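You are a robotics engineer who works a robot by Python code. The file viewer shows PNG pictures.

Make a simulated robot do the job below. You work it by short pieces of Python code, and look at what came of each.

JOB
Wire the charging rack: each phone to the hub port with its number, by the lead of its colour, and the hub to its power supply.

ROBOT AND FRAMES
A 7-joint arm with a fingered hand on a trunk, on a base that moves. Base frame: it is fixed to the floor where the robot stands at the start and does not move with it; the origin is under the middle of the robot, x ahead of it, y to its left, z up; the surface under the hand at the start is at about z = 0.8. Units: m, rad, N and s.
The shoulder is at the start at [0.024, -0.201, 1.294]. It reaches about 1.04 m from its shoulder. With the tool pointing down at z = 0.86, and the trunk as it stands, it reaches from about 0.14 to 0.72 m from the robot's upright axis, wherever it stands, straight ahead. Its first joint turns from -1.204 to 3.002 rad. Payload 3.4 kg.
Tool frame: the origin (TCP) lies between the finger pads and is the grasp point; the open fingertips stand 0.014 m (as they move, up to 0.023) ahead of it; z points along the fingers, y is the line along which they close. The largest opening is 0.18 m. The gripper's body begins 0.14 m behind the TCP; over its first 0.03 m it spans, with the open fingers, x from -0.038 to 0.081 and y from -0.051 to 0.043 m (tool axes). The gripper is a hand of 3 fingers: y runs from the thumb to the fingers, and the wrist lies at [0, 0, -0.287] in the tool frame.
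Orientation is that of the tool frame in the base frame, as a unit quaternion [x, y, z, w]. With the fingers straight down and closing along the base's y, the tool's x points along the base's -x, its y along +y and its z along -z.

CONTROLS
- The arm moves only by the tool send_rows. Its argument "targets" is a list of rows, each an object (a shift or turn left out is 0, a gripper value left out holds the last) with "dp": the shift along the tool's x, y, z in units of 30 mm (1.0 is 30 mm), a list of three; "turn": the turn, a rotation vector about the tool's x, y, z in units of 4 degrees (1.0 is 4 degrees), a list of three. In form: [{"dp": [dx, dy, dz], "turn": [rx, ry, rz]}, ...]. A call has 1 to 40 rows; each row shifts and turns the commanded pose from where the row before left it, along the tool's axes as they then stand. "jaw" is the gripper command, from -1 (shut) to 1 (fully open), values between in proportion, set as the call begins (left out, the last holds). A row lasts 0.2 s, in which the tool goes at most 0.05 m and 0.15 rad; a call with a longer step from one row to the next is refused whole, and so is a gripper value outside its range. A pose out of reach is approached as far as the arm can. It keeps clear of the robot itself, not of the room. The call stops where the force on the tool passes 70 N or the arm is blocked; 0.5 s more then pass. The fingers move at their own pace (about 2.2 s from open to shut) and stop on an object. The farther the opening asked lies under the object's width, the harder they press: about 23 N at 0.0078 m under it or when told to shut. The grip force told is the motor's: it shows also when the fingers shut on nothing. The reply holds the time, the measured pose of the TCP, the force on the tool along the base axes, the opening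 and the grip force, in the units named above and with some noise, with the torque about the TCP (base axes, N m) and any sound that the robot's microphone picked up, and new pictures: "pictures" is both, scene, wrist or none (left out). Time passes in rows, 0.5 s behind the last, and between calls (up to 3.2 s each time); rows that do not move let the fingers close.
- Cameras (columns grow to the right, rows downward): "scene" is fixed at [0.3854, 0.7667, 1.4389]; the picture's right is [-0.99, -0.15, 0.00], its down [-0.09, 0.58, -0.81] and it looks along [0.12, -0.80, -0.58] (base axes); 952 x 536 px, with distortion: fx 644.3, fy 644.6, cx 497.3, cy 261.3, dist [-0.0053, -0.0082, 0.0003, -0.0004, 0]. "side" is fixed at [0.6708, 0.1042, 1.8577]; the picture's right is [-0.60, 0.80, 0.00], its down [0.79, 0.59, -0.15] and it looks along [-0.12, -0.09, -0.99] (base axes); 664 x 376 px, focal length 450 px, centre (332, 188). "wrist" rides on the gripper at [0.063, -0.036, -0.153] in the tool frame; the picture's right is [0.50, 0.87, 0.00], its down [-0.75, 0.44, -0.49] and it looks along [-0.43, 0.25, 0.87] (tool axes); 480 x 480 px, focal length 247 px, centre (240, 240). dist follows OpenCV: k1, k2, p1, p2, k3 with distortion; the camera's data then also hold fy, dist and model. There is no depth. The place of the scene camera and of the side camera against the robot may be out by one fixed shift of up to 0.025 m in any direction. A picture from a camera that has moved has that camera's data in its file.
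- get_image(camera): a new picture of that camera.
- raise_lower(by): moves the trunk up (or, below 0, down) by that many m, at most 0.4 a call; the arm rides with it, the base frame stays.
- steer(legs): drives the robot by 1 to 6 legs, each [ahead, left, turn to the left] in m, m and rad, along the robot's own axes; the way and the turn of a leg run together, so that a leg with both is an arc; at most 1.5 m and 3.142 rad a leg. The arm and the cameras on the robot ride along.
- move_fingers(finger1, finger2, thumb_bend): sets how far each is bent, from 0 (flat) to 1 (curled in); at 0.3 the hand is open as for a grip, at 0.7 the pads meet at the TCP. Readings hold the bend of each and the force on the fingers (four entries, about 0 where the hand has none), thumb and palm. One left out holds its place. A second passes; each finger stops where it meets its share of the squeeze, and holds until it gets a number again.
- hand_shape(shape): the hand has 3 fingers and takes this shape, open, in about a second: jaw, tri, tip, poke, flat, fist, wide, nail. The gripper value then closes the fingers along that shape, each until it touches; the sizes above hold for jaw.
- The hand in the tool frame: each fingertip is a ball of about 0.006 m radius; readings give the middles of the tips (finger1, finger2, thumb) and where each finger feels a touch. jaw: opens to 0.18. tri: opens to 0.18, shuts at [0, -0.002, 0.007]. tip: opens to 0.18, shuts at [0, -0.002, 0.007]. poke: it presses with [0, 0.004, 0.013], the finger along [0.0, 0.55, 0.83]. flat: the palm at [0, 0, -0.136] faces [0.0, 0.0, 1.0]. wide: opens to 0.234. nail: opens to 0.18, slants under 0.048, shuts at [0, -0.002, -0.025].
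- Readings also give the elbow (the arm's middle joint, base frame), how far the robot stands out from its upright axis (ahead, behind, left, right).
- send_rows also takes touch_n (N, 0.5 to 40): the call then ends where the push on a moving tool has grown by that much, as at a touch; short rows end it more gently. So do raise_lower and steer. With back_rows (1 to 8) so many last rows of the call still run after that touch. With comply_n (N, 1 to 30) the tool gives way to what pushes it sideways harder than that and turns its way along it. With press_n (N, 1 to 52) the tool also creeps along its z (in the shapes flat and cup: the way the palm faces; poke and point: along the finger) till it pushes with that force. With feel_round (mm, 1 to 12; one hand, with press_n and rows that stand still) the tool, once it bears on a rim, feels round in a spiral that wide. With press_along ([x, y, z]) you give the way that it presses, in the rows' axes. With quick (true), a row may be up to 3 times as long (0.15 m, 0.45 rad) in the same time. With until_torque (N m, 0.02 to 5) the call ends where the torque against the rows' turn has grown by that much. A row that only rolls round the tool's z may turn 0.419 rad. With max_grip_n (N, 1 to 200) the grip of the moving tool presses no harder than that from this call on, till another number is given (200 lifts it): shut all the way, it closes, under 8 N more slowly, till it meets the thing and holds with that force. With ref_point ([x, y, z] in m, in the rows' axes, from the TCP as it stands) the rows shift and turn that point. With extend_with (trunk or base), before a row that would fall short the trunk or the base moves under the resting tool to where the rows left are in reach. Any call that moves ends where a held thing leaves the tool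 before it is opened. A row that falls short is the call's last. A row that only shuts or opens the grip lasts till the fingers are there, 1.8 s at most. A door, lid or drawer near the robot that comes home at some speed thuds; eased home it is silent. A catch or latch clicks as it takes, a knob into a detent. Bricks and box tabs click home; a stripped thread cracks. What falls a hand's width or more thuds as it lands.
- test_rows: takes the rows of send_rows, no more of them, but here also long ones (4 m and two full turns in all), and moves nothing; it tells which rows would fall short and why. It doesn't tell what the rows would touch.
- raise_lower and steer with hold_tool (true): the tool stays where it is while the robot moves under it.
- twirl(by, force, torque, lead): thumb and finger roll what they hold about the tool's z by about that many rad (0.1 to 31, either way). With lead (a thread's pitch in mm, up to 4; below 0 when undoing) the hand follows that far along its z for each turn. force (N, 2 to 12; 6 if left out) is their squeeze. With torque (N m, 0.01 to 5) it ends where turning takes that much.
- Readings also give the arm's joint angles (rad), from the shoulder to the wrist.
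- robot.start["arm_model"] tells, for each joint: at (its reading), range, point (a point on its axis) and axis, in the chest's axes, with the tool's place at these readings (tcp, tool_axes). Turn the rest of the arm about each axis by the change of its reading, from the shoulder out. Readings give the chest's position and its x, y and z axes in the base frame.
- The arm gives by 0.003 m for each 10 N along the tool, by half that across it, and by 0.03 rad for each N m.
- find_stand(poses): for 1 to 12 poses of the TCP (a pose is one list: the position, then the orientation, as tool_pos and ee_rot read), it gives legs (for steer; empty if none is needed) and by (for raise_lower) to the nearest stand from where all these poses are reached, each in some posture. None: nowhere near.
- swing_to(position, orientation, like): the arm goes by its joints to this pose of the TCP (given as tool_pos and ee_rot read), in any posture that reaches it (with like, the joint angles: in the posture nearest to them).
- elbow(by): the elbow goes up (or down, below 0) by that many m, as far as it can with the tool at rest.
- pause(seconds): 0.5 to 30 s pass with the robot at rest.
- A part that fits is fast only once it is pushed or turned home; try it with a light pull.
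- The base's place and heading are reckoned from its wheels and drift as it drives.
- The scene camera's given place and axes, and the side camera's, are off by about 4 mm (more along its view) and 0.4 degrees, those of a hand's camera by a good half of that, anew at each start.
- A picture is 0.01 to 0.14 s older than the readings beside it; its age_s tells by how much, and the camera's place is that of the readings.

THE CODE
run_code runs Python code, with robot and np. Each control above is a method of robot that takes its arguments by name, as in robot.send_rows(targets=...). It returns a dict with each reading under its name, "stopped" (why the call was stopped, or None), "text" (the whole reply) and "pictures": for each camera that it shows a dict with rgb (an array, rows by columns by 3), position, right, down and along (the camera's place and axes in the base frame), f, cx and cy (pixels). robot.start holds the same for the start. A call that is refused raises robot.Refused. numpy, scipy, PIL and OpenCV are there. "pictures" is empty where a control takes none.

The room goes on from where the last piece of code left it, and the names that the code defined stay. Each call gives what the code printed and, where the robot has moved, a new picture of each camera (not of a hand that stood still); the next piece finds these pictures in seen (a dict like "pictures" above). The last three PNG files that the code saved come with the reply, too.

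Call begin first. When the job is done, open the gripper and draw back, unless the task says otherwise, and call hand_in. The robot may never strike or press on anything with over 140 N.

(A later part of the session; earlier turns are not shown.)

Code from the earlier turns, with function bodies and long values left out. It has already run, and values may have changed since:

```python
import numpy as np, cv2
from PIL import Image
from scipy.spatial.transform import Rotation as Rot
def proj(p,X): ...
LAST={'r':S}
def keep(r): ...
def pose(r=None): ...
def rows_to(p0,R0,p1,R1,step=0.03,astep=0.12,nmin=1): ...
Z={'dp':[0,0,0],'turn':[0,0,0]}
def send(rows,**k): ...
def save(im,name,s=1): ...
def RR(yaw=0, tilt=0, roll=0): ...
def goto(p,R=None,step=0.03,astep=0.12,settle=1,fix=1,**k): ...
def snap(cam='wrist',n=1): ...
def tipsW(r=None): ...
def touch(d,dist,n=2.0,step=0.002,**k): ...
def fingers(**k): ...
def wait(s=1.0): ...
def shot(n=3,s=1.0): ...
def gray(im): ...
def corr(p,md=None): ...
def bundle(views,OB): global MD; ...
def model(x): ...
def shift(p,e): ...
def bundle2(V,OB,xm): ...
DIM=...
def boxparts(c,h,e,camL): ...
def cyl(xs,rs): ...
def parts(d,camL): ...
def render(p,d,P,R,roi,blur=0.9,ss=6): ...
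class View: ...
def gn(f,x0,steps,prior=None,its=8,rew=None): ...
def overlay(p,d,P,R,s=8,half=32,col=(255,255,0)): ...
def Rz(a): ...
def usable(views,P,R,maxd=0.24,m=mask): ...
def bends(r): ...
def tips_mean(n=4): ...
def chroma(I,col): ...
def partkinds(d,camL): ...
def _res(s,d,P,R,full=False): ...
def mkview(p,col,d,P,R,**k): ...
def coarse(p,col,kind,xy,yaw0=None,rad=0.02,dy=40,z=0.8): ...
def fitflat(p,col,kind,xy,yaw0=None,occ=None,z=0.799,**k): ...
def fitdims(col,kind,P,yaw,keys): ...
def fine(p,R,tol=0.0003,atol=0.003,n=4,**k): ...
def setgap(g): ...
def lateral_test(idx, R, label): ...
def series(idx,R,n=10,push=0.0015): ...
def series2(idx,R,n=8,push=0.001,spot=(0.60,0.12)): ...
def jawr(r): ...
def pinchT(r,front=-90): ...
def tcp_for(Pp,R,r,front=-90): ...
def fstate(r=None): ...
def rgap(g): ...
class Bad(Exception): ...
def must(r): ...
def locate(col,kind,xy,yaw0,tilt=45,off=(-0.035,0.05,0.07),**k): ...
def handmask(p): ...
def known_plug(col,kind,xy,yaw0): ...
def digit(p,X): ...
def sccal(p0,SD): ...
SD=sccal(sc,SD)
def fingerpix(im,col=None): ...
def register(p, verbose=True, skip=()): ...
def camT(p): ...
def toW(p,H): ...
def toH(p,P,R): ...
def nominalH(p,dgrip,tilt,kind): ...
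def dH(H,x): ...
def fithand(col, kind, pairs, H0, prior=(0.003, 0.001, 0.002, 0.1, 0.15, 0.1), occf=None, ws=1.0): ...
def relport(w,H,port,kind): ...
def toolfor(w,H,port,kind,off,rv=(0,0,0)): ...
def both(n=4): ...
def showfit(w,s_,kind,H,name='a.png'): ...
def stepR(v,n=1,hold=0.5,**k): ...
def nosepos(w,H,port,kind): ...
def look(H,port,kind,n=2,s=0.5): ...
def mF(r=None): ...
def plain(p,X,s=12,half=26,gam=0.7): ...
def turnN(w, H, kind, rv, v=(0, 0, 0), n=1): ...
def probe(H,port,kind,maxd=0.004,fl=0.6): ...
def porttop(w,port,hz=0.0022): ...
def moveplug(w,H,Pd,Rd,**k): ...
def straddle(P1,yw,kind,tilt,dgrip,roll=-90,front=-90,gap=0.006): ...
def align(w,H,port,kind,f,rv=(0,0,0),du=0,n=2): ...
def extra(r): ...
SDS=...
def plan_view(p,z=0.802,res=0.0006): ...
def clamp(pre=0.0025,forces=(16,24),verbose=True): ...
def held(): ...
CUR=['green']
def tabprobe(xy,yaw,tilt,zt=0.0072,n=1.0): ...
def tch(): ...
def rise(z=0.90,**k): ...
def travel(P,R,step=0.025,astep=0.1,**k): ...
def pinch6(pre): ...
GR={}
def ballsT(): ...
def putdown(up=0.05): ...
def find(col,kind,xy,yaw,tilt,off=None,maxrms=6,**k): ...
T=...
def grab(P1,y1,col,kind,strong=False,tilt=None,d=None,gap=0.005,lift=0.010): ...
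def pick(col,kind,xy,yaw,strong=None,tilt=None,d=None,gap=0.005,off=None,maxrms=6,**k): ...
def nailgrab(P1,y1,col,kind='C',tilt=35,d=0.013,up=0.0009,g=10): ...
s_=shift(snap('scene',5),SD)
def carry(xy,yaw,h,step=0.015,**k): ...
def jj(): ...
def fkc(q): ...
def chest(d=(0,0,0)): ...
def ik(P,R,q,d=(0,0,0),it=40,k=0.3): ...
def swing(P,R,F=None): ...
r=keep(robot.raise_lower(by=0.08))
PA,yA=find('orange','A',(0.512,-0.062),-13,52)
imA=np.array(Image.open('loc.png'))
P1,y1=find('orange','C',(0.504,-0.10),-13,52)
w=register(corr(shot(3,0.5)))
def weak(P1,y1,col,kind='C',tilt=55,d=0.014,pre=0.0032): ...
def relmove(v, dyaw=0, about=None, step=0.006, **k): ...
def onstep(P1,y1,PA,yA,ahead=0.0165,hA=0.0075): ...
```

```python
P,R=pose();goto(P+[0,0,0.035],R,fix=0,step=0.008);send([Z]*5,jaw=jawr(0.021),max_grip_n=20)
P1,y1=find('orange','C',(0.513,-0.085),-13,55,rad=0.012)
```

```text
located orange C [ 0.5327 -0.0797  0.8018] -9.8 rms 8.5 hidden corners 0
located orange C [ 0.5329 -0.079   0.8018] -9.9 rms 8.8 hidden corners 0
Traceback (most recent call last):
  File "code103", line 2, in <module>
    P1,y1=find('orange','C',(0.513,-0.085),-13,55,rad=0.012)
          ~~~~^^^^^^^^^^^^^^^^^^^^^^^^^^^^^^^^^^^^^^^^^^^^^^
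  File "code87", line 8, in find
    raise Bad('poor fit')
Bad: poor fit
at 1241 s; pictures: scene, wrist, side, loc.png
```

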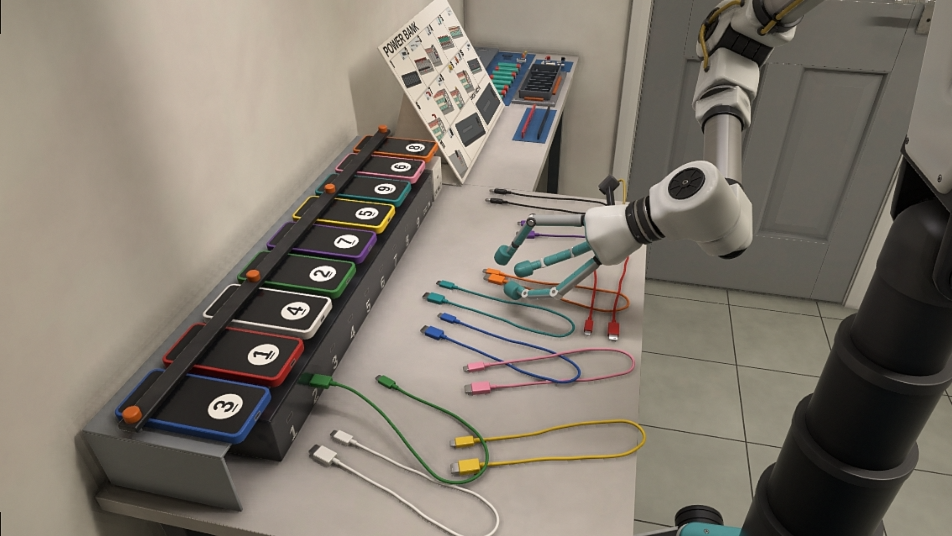

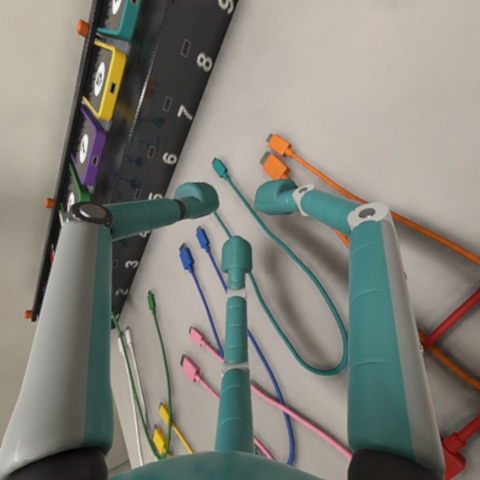

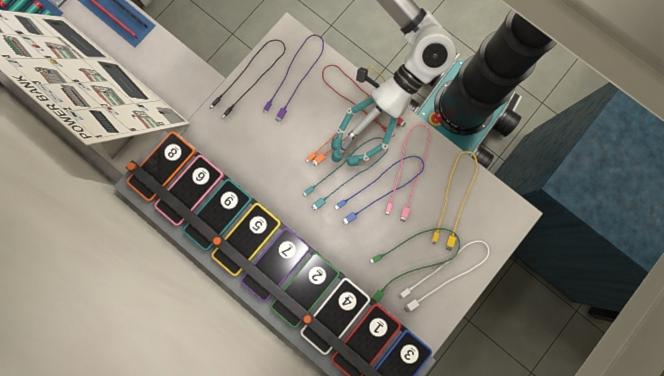

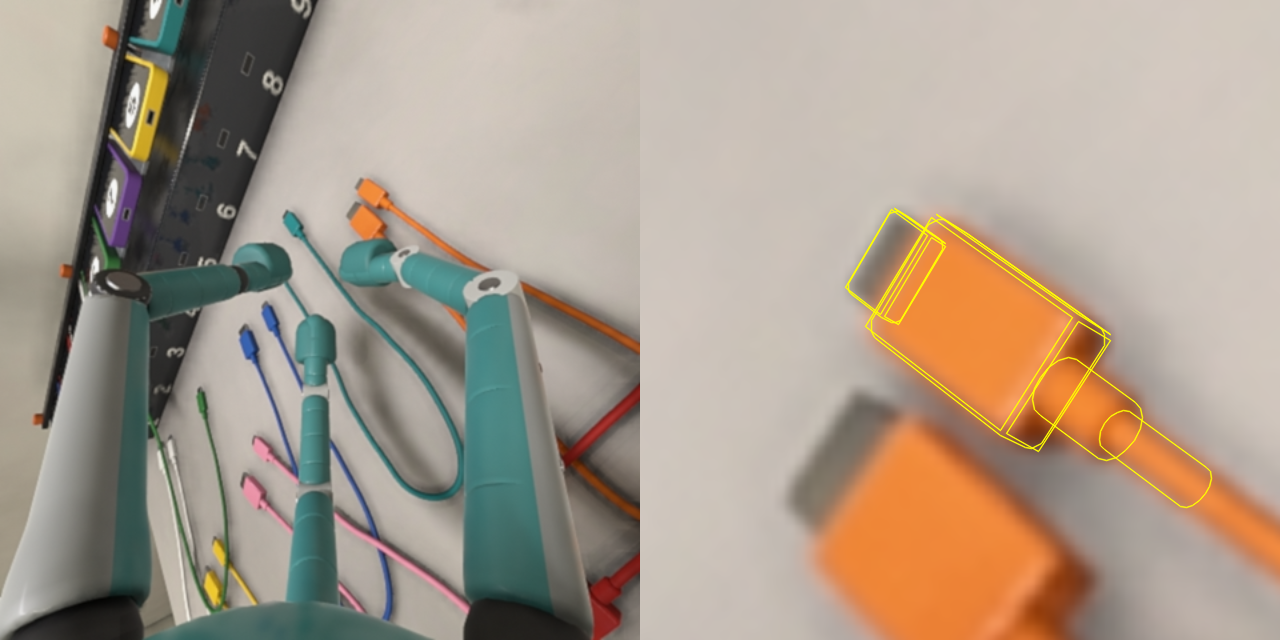

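```python
def pushback(PA,yA,Ls,v,lat=0.002,tilt=10):
    # closed tips come down ahead of the nose and move by v (plug axes)
    R=RR(np.degrees(yA),tilt,-90);G=PA+Rz(yA).apply([Ls+0.010,lat,0]);G[2]=0.808;b=np.array([0,0.003,0.007])
    send([Z]*3,jaw=-1,max_grip_n=10)
    travel(G+[0,0,0.05]-R.apply(b),R);travel(G+[0,0,0.010]-R.apply(b),R,step=0.008)
    r=touch([0,0,-1],0.016,n=1.2,step=0.0012);print('down',r['stopped'] is not None,tipsW()[:,2].round(4))
    stepR([0,0,0.0008],hold=0)
    r=touch(Rz(yA).apply(v),np.linalg.norm(v),n=3,step=0.004);print(r['stopped'],r['force'])
    relmove(Rz(yA).apply([0.004,0,0.003]));P,R=pose();goto(P+[0,0,0.05],R,fix=0,step=0.01,jaw=jawr(0.021),max_grip_n=20)
pushback(PA,yA,0.0085,[-0.038,0.010,0])
P1,y1=find('orange','C',(0.522,-0.078),-10,55,rad=0.012)
```

```text
down True [0.8092 0.8098 0.8104]
None [-0.2, -0.3, 0.2]
located orange C [ 0.5324 -0.0801  0.8018] -10.0 rms 4.3 hidden corners 0
at 1256 s; pictures: scene, wrist, side, loc.png
```

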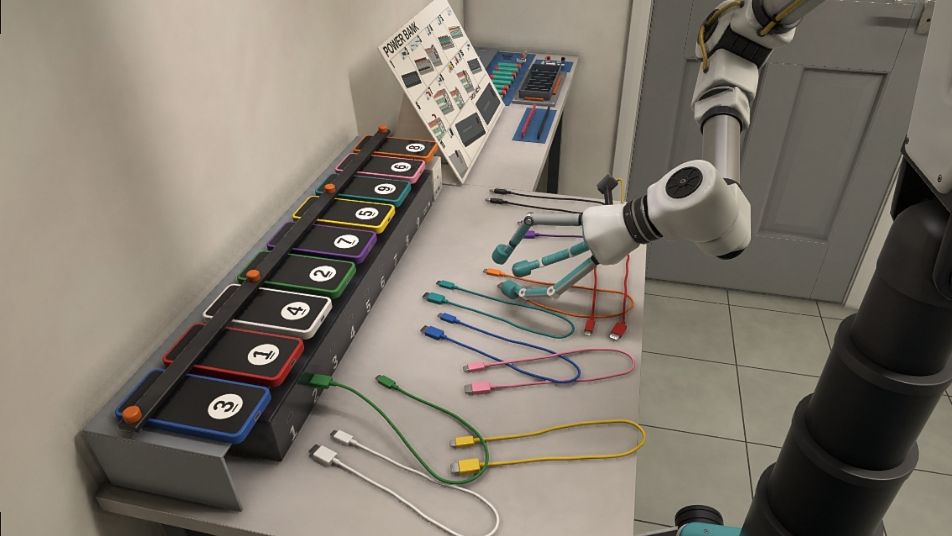

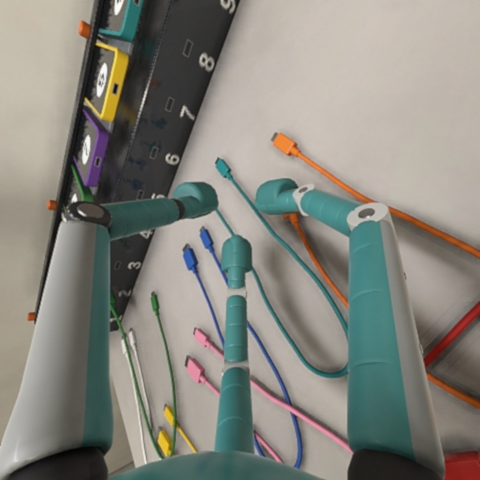

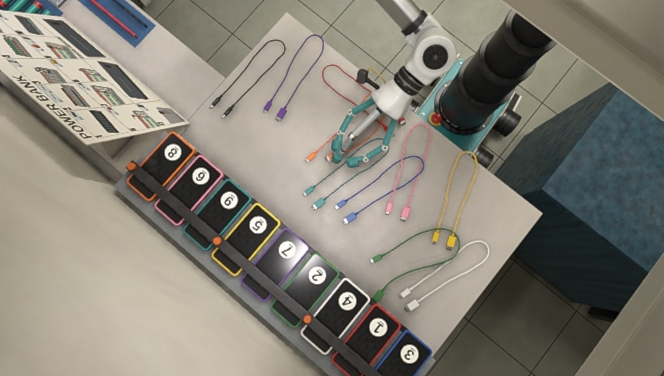

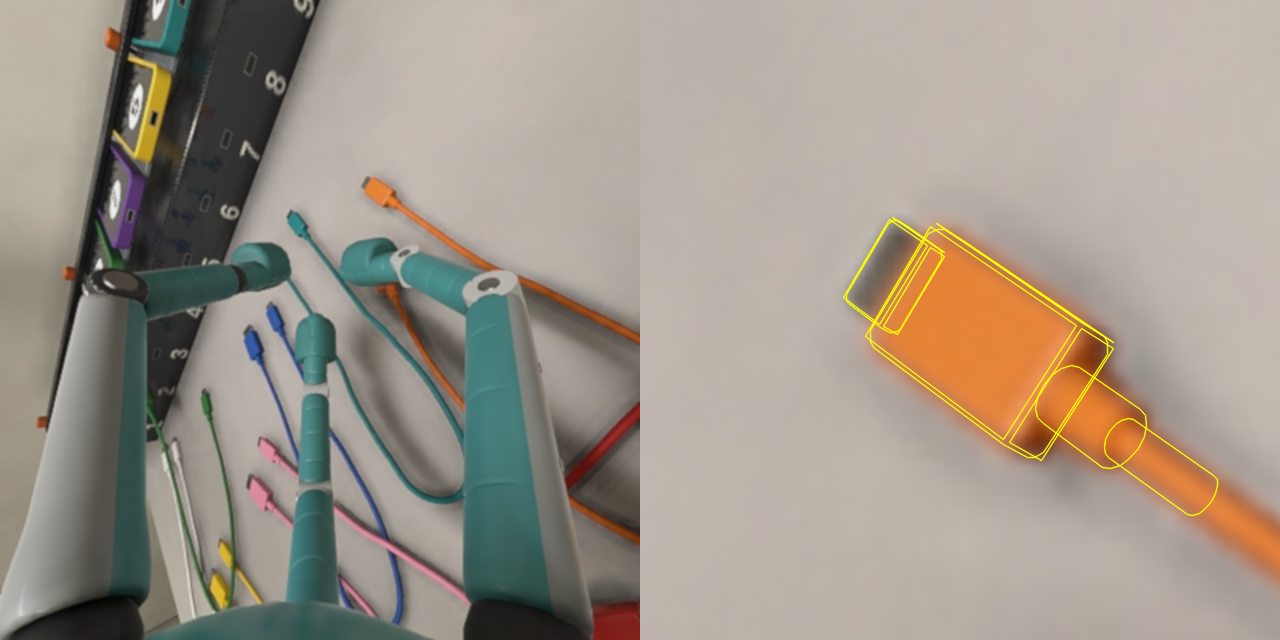

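```python
PC,yC=P1,y1
PA,yA=find('orange','A',(0.485,-0.045),-25,50,off=(-0.05,0.055,0.06))
print(Rz(-yC).apply(PA-PC))
```

```text
located orange A [ 0.4995 -0.0424  0.8025] -31.9 rms 3.9 hidden corners 0
[-0.039   0.0314  0.0007]
at 1259 s; pictures: scene, wrist, side, loc.png
```

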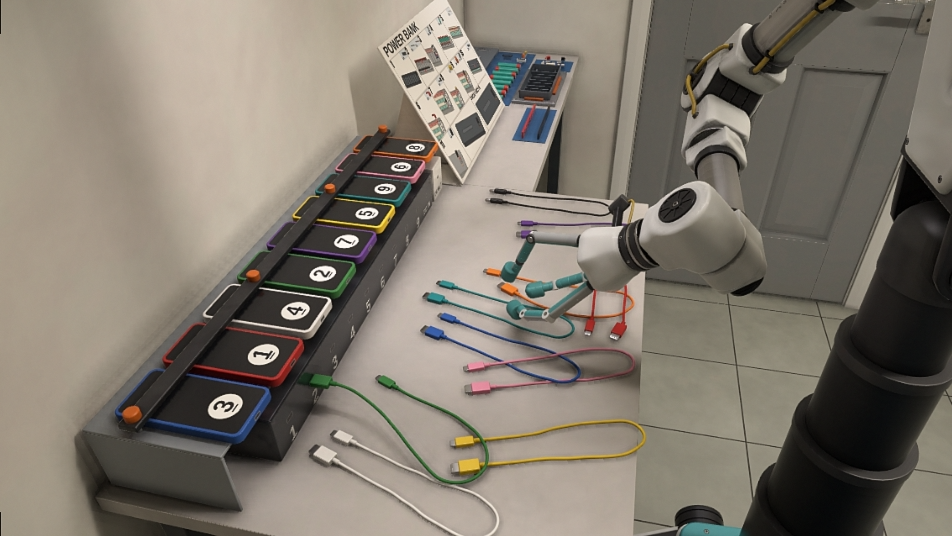

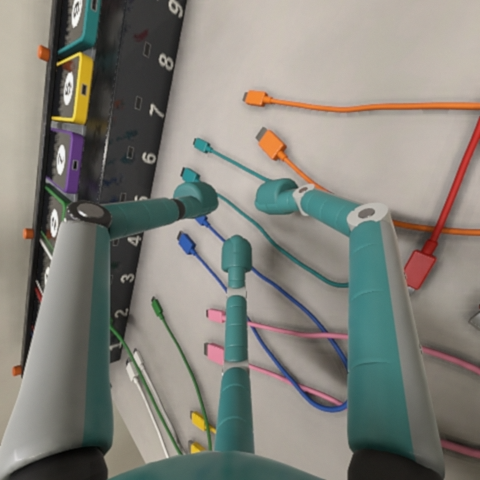

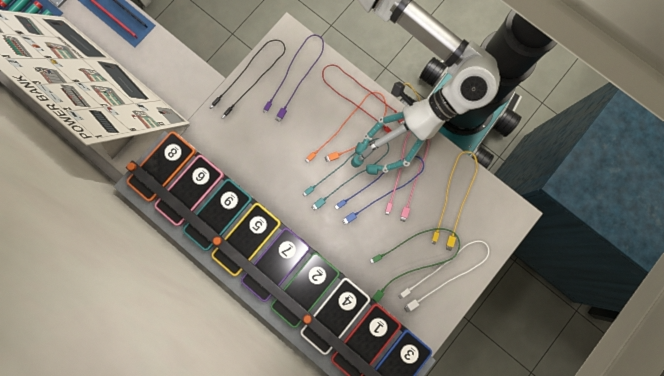

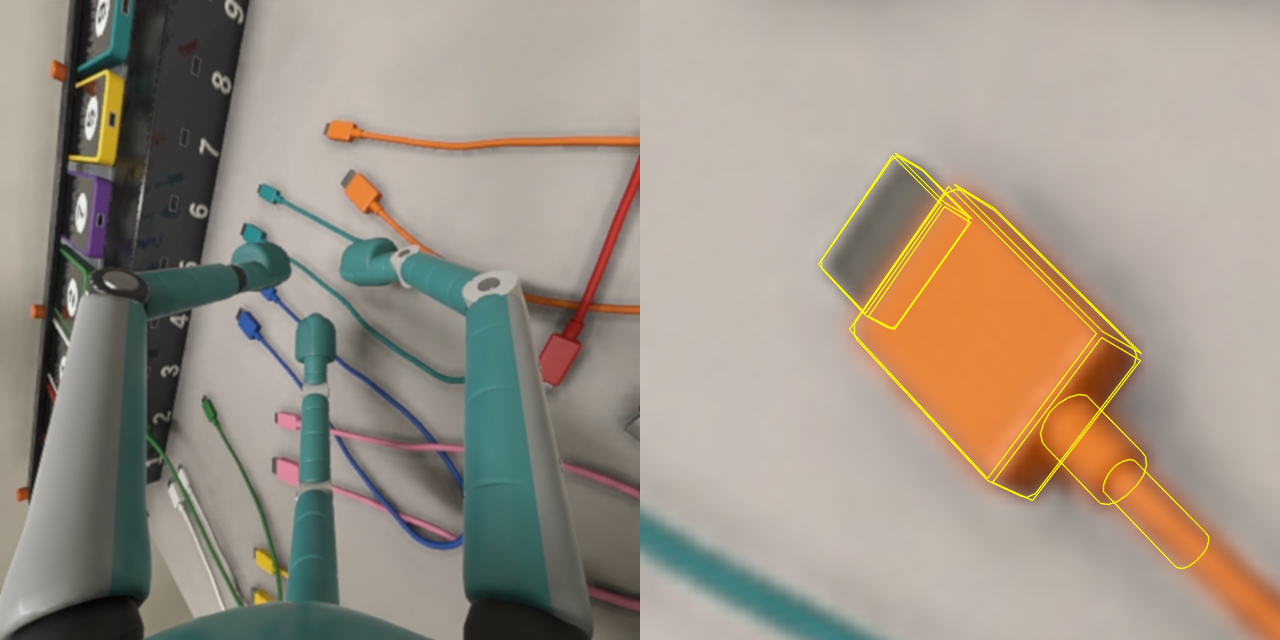

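```python
def nudge(P1,y1,col,kind,v,tilt=22,d=0.013):
    CUR[0]=col;straddle(P1,y1,kind,tilt,d,gap=0.005);stepR([0,0,0.001],hold=0)
    v=Rz(y1).apply(v);r=touch(v,np.linalg.norm(v),n=3,step=0.003);print(r['stopped'],r['force'])
    relmove(-v/np.linalg.norm(v)*0.0025);P,R=pose();goto(P+[0,0,0.045],R,fix=0,step=0.008)
travel([0.49,-0.05,0.88],RR(-10,30,-90))
nudge(PC,yC,'orange','C',[0.002,0.021,0])
send([Z]*3,jaw=jawr(0.021),max_grip_n=20)
P1,y1=find('orange','C',(0.527,-0.06),-10,55,rad=0.012)
print(Rz(-y1).apply(PA-P1))
```

```text
recheck [-0.1 -0.4  0. ] 1.8 12.8
down True [0.808  0.8077 0.8169]
None [0.8, 0.6, -0.2]
located orange C [ 0.534  -0.056   0.8018] 0.3 rms 7.9 hidden corners 0
located orange C [ 0.533  -0.0563  0.8018] 0.5 rms 6.4 hidden corners 0
Traceback (most recent call last):
  File "code106", line 8, in <module>
    P1,y1=find('orange','C',(0.527,-0.06),-10,55,rad=0.012)
          ~~~~^^^^^^^^^^^^^^^^^^^^^^^^^^^^^^^^^^^^^^^^^^^^^
  File "code87", line 8, in find
    raise Bad('poor fit')
Bad: poor fit
at 1278 s; pictures: scene, wrist, side, loc.png
```

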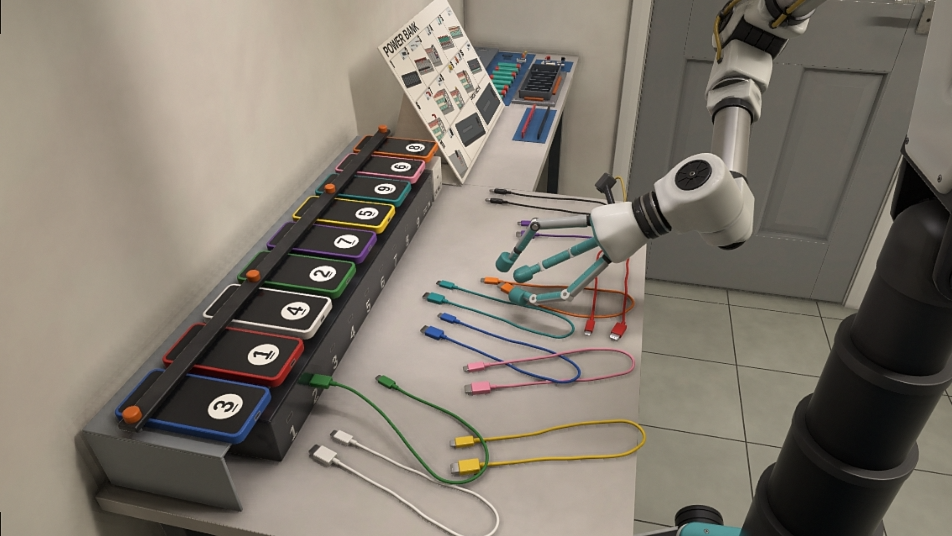

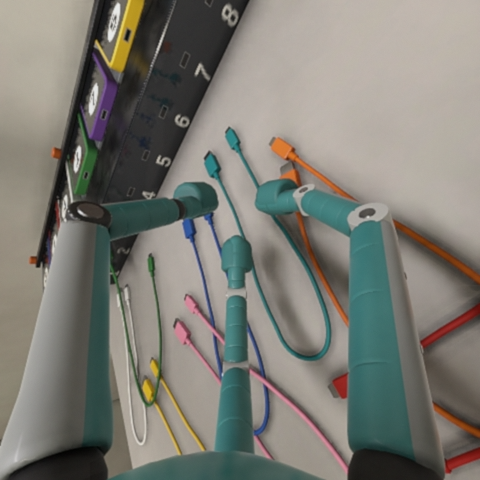

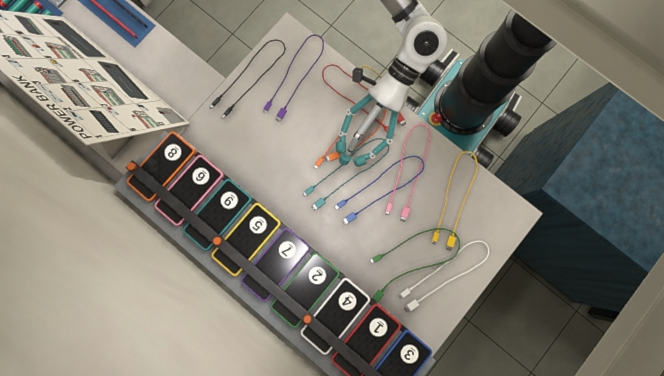

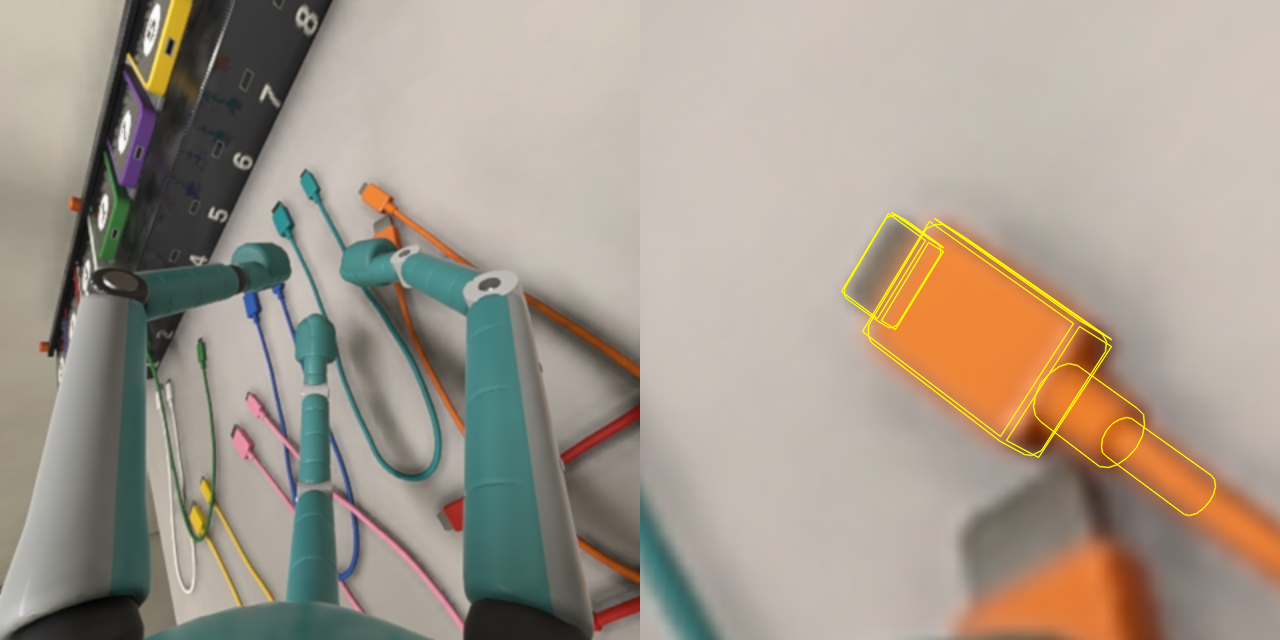

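```python
def weak(P1,y1,col,kind='C',tilt=55,d=0.014,pre=0.0025,g=4):
    CUR[0]=col;straddle(P1,y1,kind,tilt,d,gap=0.005);stepR([0,0,-pre],hold=0.5);fstate();send([Z]*2,jaw=-1,max_grip_n=g);fstate()
    ff=LAST['r']['finger forces']
    if min(ff[:2])<2.5: raise Bad('no pinch')
    if ff[4]>0.5: fingers(thumb_bend=0.6);fstate()
    GR.update(col=col,kind=kind,tilt=tilt,d=d,strong=False)
P1,y1=np.array([0.533,-0.0563,0.8018]),np.radians(0.5)
weak(P1,y1,'orange',d=0.012)
relmove(np.array([0,0,0.004]),step=0.002);fstate();tch()
w=corr(shot(3,0.5));s_=shift(snap('scene',5),SD)
save(np.hstack([plain(w,tipsW()[:2].mean(0),8,40),plain(s_,tipsW()[:2].mean(0),10,32)]),'a.png')
```

```text
recheck [-0.4  1.1  0. ] 0.6 10.0
down True [0.8081 0.8085 0.8267]
tips [[14.2, 6.4, 6.9], [-12.7, 7.9, 7.9], [-0.4, -15.6, 6.8]] f 3.0 2.1 0.0 g 0.0 w 0.0181 F [-0.4, -0.71, 5.03] z 0.817
tips [[10.9, 3.8, 7.9], [-9.7, 3.7, 7.0], [-0.2, -1.4, 6.0]] f 3.9 4.0 0.0 g 4.1 w 0.0053 F [-0.24, -0.06, 2.35] z 0.8147
tips [[7.9, 2.3, 5.8], [-9.7, 3.5, 6.8], [0.4, -0.9, 6.1]] f 2.9 4.1 0.0 g 3.7 w 0.0028 F [-1.1, -0.2, -0.7] z 0.8182
   touch [[4.4, 3.6, 10.0], [-6.9, 5.8, 11.9]] below centre [3.5 4.8] tip z [0.8132 0.8116]
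at 1290 s; pictures: scene, wrist, side, a.png
```

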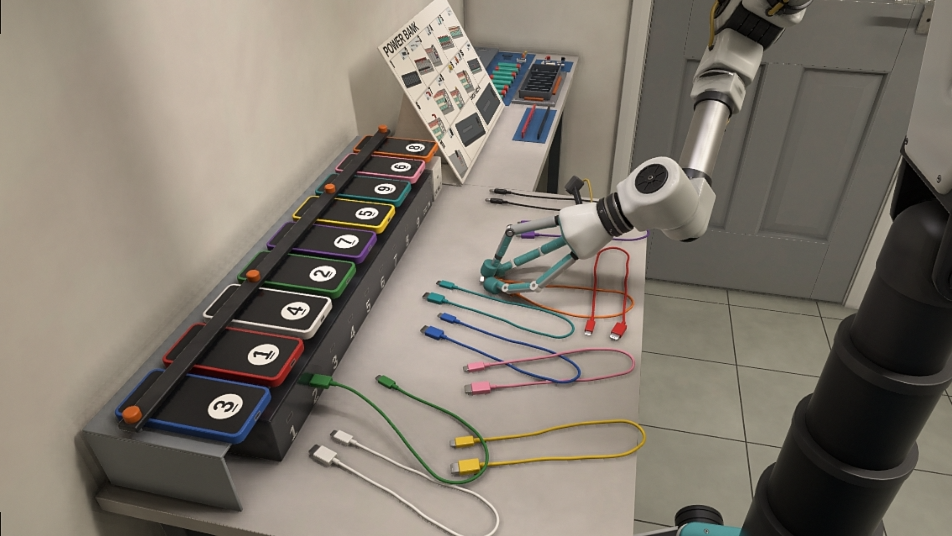

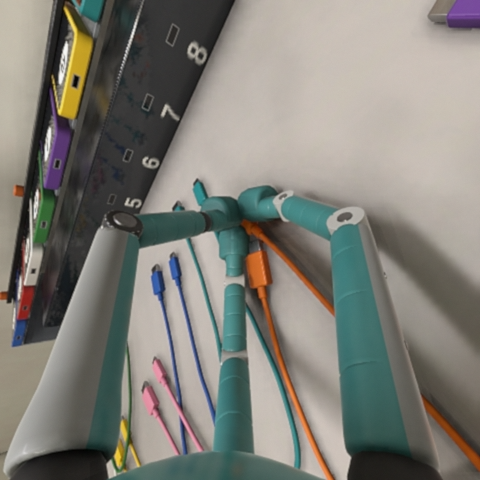

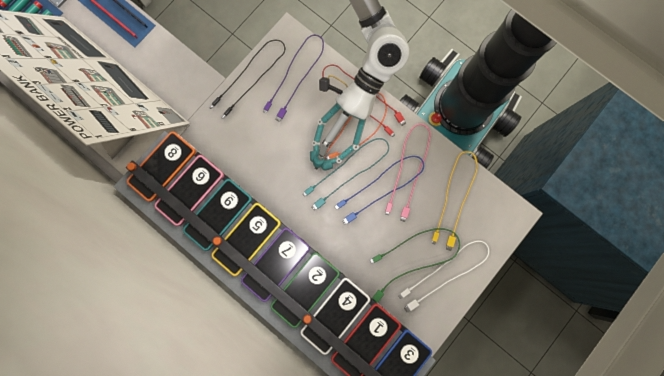

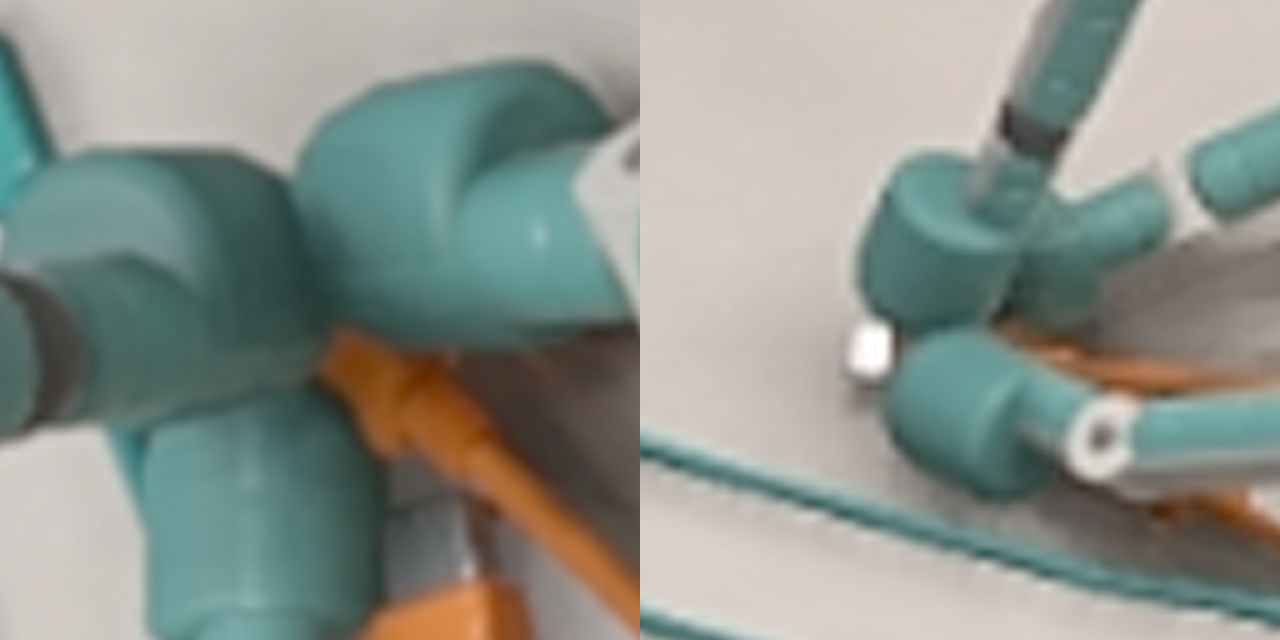

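```python
send([Z]*4,jaw=jawr(0.0155),max_grip_n=7);P,R=pose();goto(P+[0,0,0.035],R,fix=0,step=0.008);send([Z]*5,jaw=jawr(0.021),max_grip_n=20)
P1,y1=find('orange','C',(0.523,-0.056),0,55,rad=0.012,maxrms=9)
def weak(P1,y1,col,kind='C',tilt=55,d=0.014,pre=0.0015,g=10):
    CUR[0]=col;straddle(P1,y1,kind,tilt,d,gap=0.005);send([Z],max_grip_n=g);fingers(thumb_bend=0.55);stepR([0,0,-pre],hold=0.5);fstate()
    fingers(finger1=0.78,finger2=0.78);fstate()
    if LAST['r']['fingertips'][0][0]-LAST['r']['fingertips'][1][0]>0.0235: fingers(finger1=0.78,finger2=0.78);fstate()
    fingers(thumb_bend=0.53);fstate()
    if min(LAST['r']['finger forces'][:2])<2.0: raise Bad('no pinch')
    GR.update(col=col,kind=kind,tilt=tilt,d=d,strong=False)
weak(P1,y1,'orange',d=0.012);tch()
relmove(np.array([0,0,0.005]),step=0.002);fstate();tch()
w=corr(shot(3,0.5));s_=shift(snap('scene',5),SD)
save(np.hstack([plain(w,tipsW()[:2].mean(0),8,40),plain(s_,tipsW()[:2].mean(0),10,32)]),'a.png')
```

```text
located orange C [ 0.5326 -0.0564  0.8018] 1.0 rms 6.0 hidden corners 0
recheck [1.5 1.1 0. ] 0.4 6.8
down True [0.807  0.8081 0.8259]
tips [[13.9, 7.9, 6.9], [-13.2, 7.0, 7.3], [0.2, -32.6, 6.8]] f 2.2 3.0 0.1 g 2.8 w 0.0279 F [-1.61, -0.13, 5.11] z 0.8169
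tips [[10.6, 5.2, 7.3], [-9.5, 4.9, 7.1], [0.4, -40.7, 6.4]] f 2.7 2.7 0.1 g 2.8 w 0.0312 F [-0.24, 0.25, 1.49] z 0.8153
tips [[10.6, 5.2, 7.3], [-9.5, 4.9, 7.1], [-1.1, -43.4, 7.5]] f 2.7 2.8 0.0 g 2.8 w 0.0359 F [0.08, -0.1, 0.04] z 0.8155
   touch [[5.7, 5.8, 6.9], [-6.1, 6.0, 7.2]] below centre [0.3 0.9] tip z [0.8071 0.8074]
tips [[10.6, 5.2, 7.3], [-9.5, 4.9, 7.1], [-1.1, -43.4, 7.5]] f 2.7 2.7 0.0 g 2.7 w 0.0362 F [-0.1, -0.8, -0.3] z 0.8199
   touch [[6.1, 5.8, 6.8], [-5.8, 5.8, 7.7]] below centre [0.2 1.1] tip z [0.8115 0.8118]
at 1313 s; pictures: scene, wrist, side, loc.png, a.png
```

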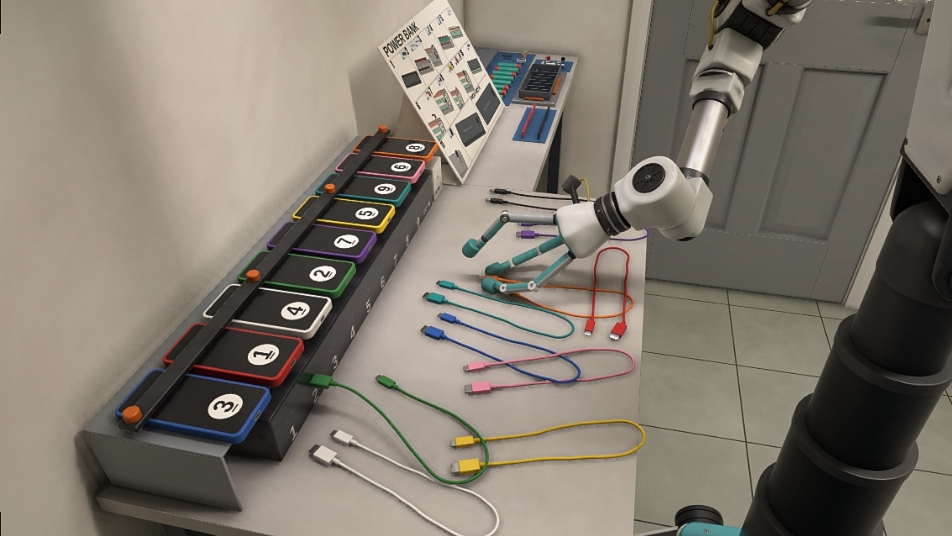

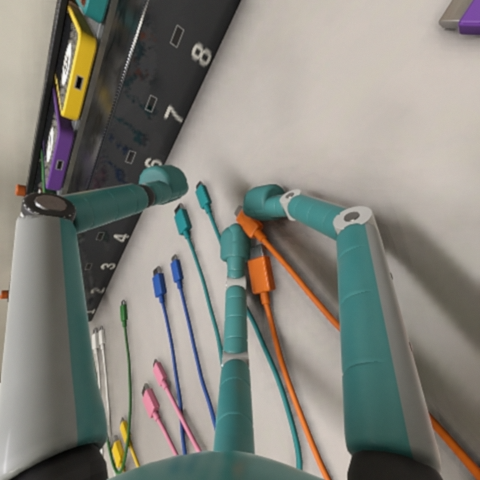

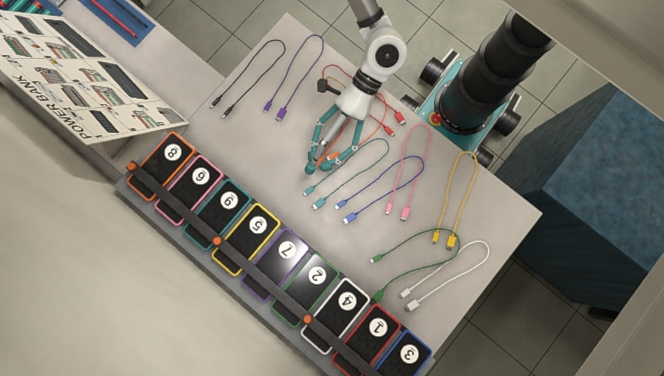

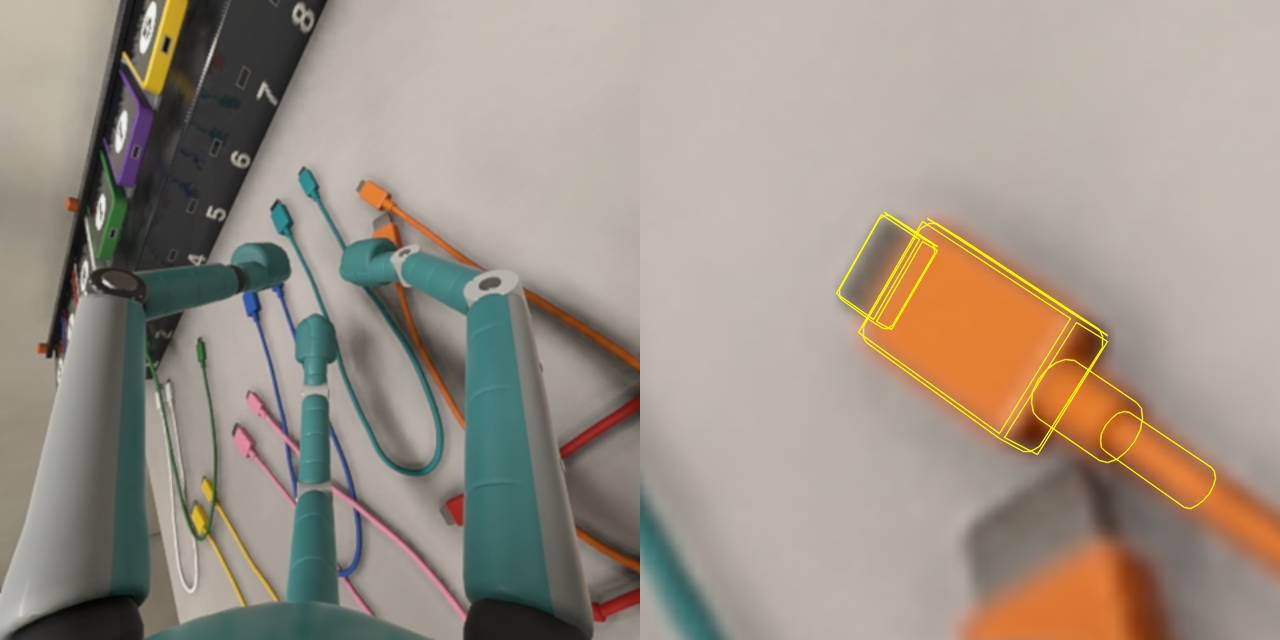

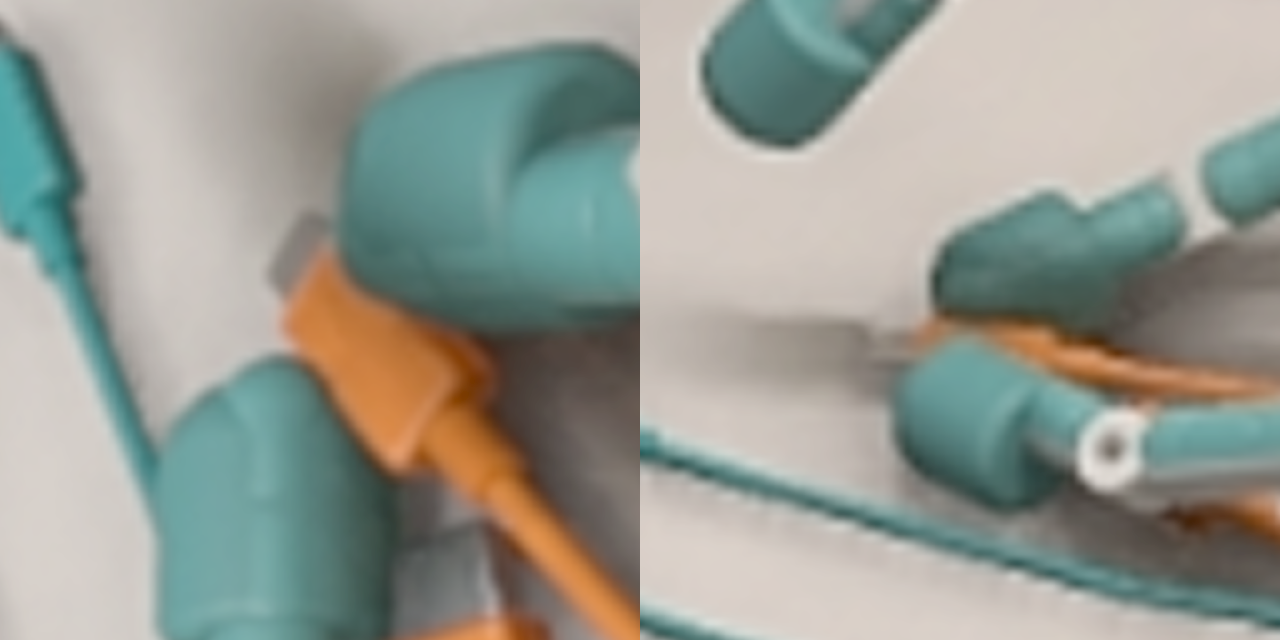

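```python
H0=nominalH(w,0.010,55,'C');H0=dH(H0,np.array([0,0,0.0007,0,0,0]))
H=fithand('orange','C',[(w,None)],H0,prior=(0.003,0.001,0.001,0.25,0.15,0.15))
Pp,Rp=toW(w,H);print(Pp,np.degrees(Rp.as_euler('ZYX')).round(1))
showfit(w,s_,'C',H)
```

```text
in hand: d(f,l,u) mm [-4.3 -0.1 -0.1] roll,pitch,yaw [-12.4   1.    2.1] +- [0.71 0.44 0.79] [2.5 1.1 0.8] rms 9.6
[ 0.5313 -0.0569  0.8085] [  2.9   1.2 -12.7]
at 1313 s; pictures: a.png
```

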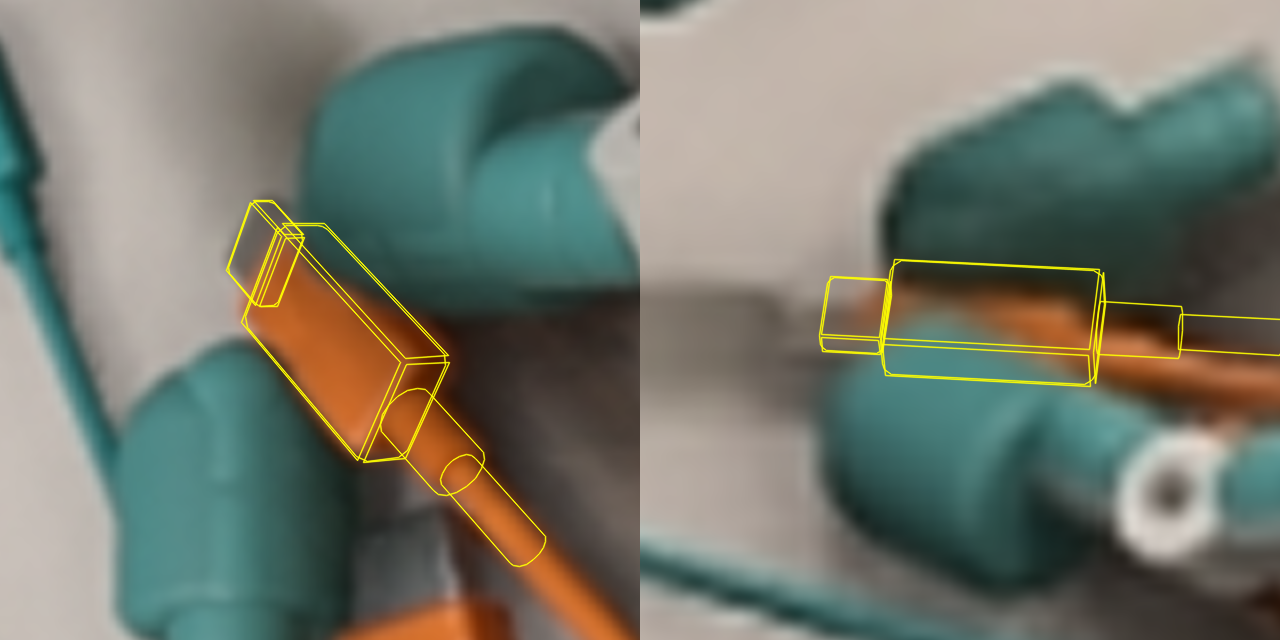

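```python
def onstep(Pp,yp,PA,yA,ahead=0.0165,lift=0.009):
    relmove(np.array([0,0,lift]),step=0.004);held()
    T=PA+Rz(yA).apply([ahead,0,0]);v=T-Pp;v[2]=0
    relmove(v,yA-yp,Pp,step=0.008);held();fstate()
    r=touch([0,0,-1],0.014,n=0.9,step=0.001);print('on step',r['stopped'] is not None,tipsW()[:2,2].round(4));fstate()
    send([Z]*4,jaw=jawr(0.0152),max_grip_n=7);fstate();print(tipsW())
    return T
T=onstep(np.array([0.532,-0.0569,0.8085]),np.radians(2),PA,np.radians(-20))
w=corr(shot(3,0.5));s_=shift(snap('scene',5),SD)
save(np.hstack([plain(w,T-[0.012,0,-0.008],8,40),plain(s_,T-[0.012,0,-0.008],10,32)]),'a.png')
```

```text
tips [[10.6, 5.2, 7.3], [-9.5, 4.9, 7.1], [-1.1, -43.4, 7.5]] f 2.6 2.6 0.0 g 2.9 w 0.0362 F [0.5, 0.6, -0.6] z 0.8298
on step True [0.8149 0.8152]
tips [[10.6, 5.2, 7.3], [-9.5, 4.9, 7.1], [-1.1, -43.4, 7.5]] f 2.6 2.6 0.1 g 2.5 w 0.0355 F [0.7, 0.1, 0.7] z 0.8233
tips [[12.5, 8.1, 7.7], [-14.2, 8.0, 7.1], [0.2, -16.1, 7.5]] f 0.1 0.1 0.0 g 0.0 w 0.0203 F [0.16, -0.16, 0.28] z 0.8232
[[ 0.502  -0.0567  0.8122]
 [ 0.5111 -0.0316  0.8125]
 [ 0.5192 -0.0499  0.8321]]
at 1321 s; pictures: scene, wrist, side, a.png
```

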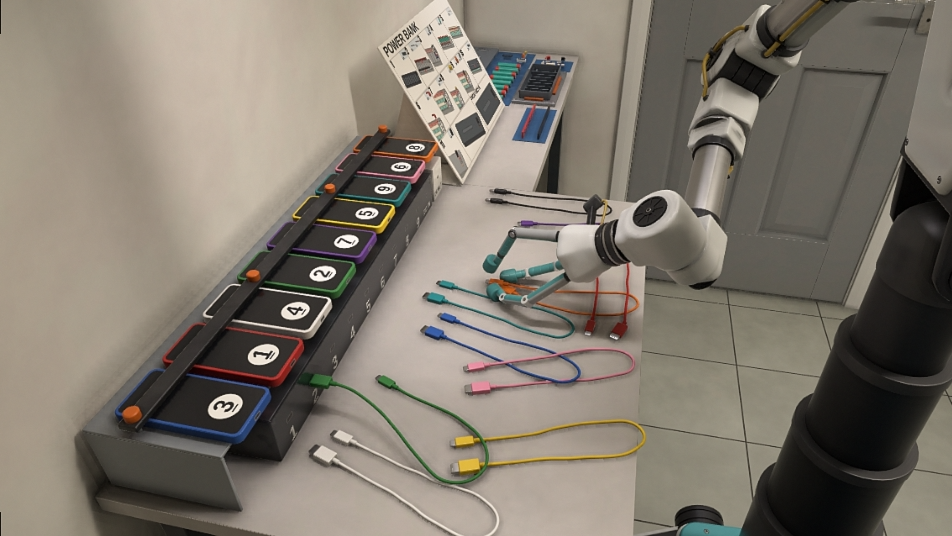

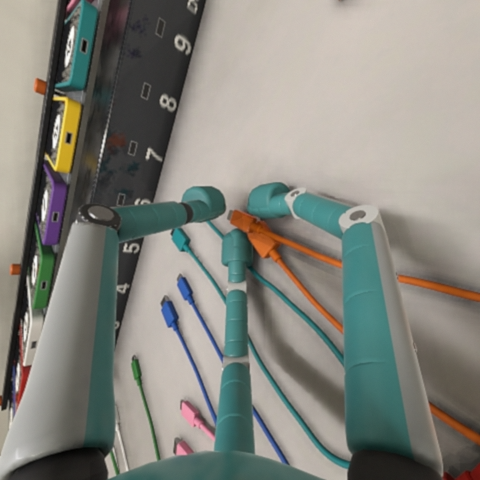

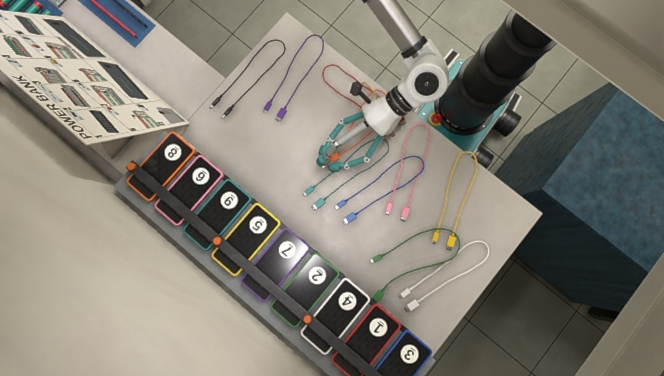

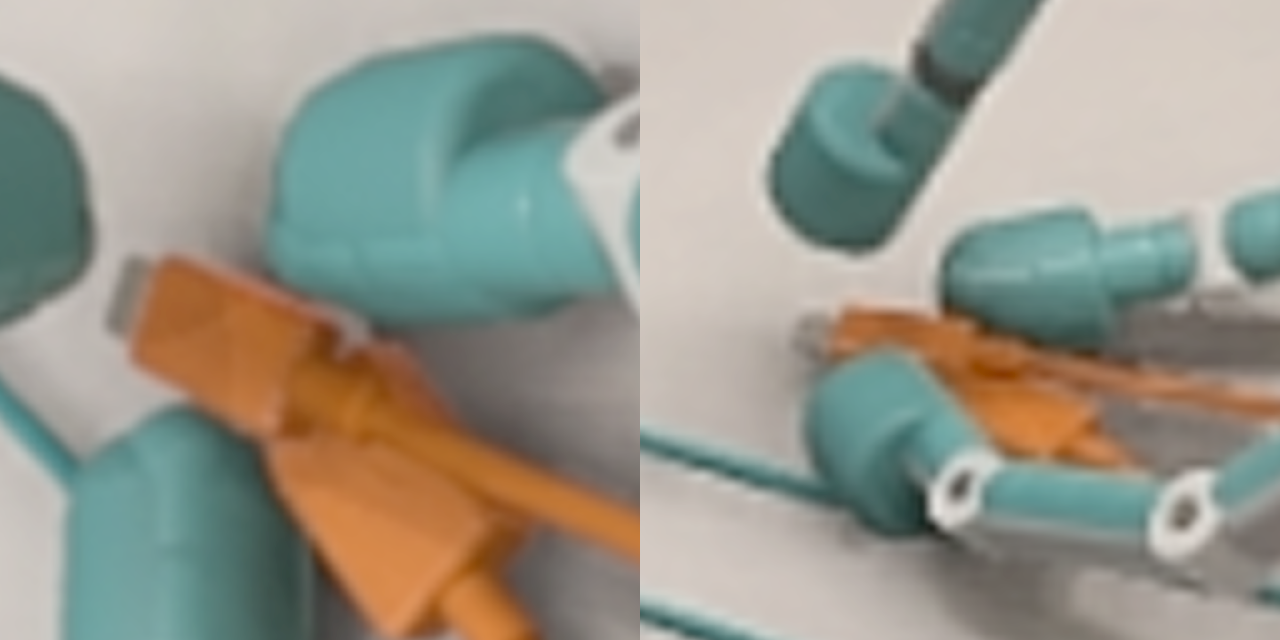

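```python
def sil(p,kind,P,R,dil=2):
    m=np.zeros(p['rgb'].shape[:2],np.uint8)
    for pts in parts(DIM[kind],R.inv().apply(p['position']-P)):
        if pts is not None: cv2.fillConvexPoly(m,cv2.convexHull(np.round(proj(p,P+R.apply(pts))).astype(np.int32)),1)
    return cv2.dilate(m,np.ones((2*dil+1,2*dil+1),np.uint8))
def fit6(ps,col,kind,P,R,occs,prior=(0.004,0.004,0.003,0.15,0.2,0.3),reps=3):
    d=DIM[kind];x=np.zeros(6)
    for rep in range(reps):
        Vs=[mkview(p,col,d,*dH((P,R),x),occ=o,margin=max(3,6-rep*2)) for p,o in zip(ps,occs)]
        x0=x.copy();y,sg,rms=gn(lambda y:np.r_[np.concatenate([v.res(d,*dH((P,R),x0+y)) for v in Vs]),30*(x0+y)/np.array(prior)],np.zeros(6),[2e-4]*3+[0.015]*3);x=x0+y
    P2,R2=dH((P,R),x);print('pose',P2.round(4),'yaw,pitch(down),roll',np.degrees(R2.as_euler('ZYX')).round(1),'rms %.1f'%rms);return P2,R2
def view(xy,yaw,tilt,off):
    travel(np.r_[xy,0.8]+Rz(np.radians(yaw)).apply(off),RR(yaw,tilt,-90),step=0.015);return corr(shot(3,0.8))
relmove(np.array([0,0,0.03]),step=0.006);send([Z]*3,jaw=jawr(0.021),max_grip_n=20)
pa=view((0.512,-0.046),-10,45,(-0.04,0.05,0.06));pb=view((0.512,-0.046),-10,15,(0.0,0.04,0.06))
Pc,yc,rms=fitflat(pb,'orange','C',(0.512,-0.046),-5,occ=np.maximum(handmask(pb),sil(pb,'A',PA,Rz(yA))),z=0.803,rad=0.008,dy=16);print(Pc,np.degrees(yc),rms)
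Pc,Rc=fit6([pa,pb],'orange','C',Pc,Rz(yc)*Rot.from_euler('y',0.15),[np.maximum(handmask(p),sil(p,'A',PA,Rz(yA),1)) for p in(pa,pb)])
save(np.hstack([overlay(p,DIM['C'],Pc,Rc,10,32) for p in(pa,pb)]),'a.png')
```

```text
[ 0.521  -0.041   0.8058] -1.211846917748139 5.011342229617334
pose [ 0.52   -0.0425  0.8122] yaw,pitch(down),roll [ 0.1  9.2 13.6] rms 8.5
at 1328 s; pictures: scene, wrist, side, a.png
```

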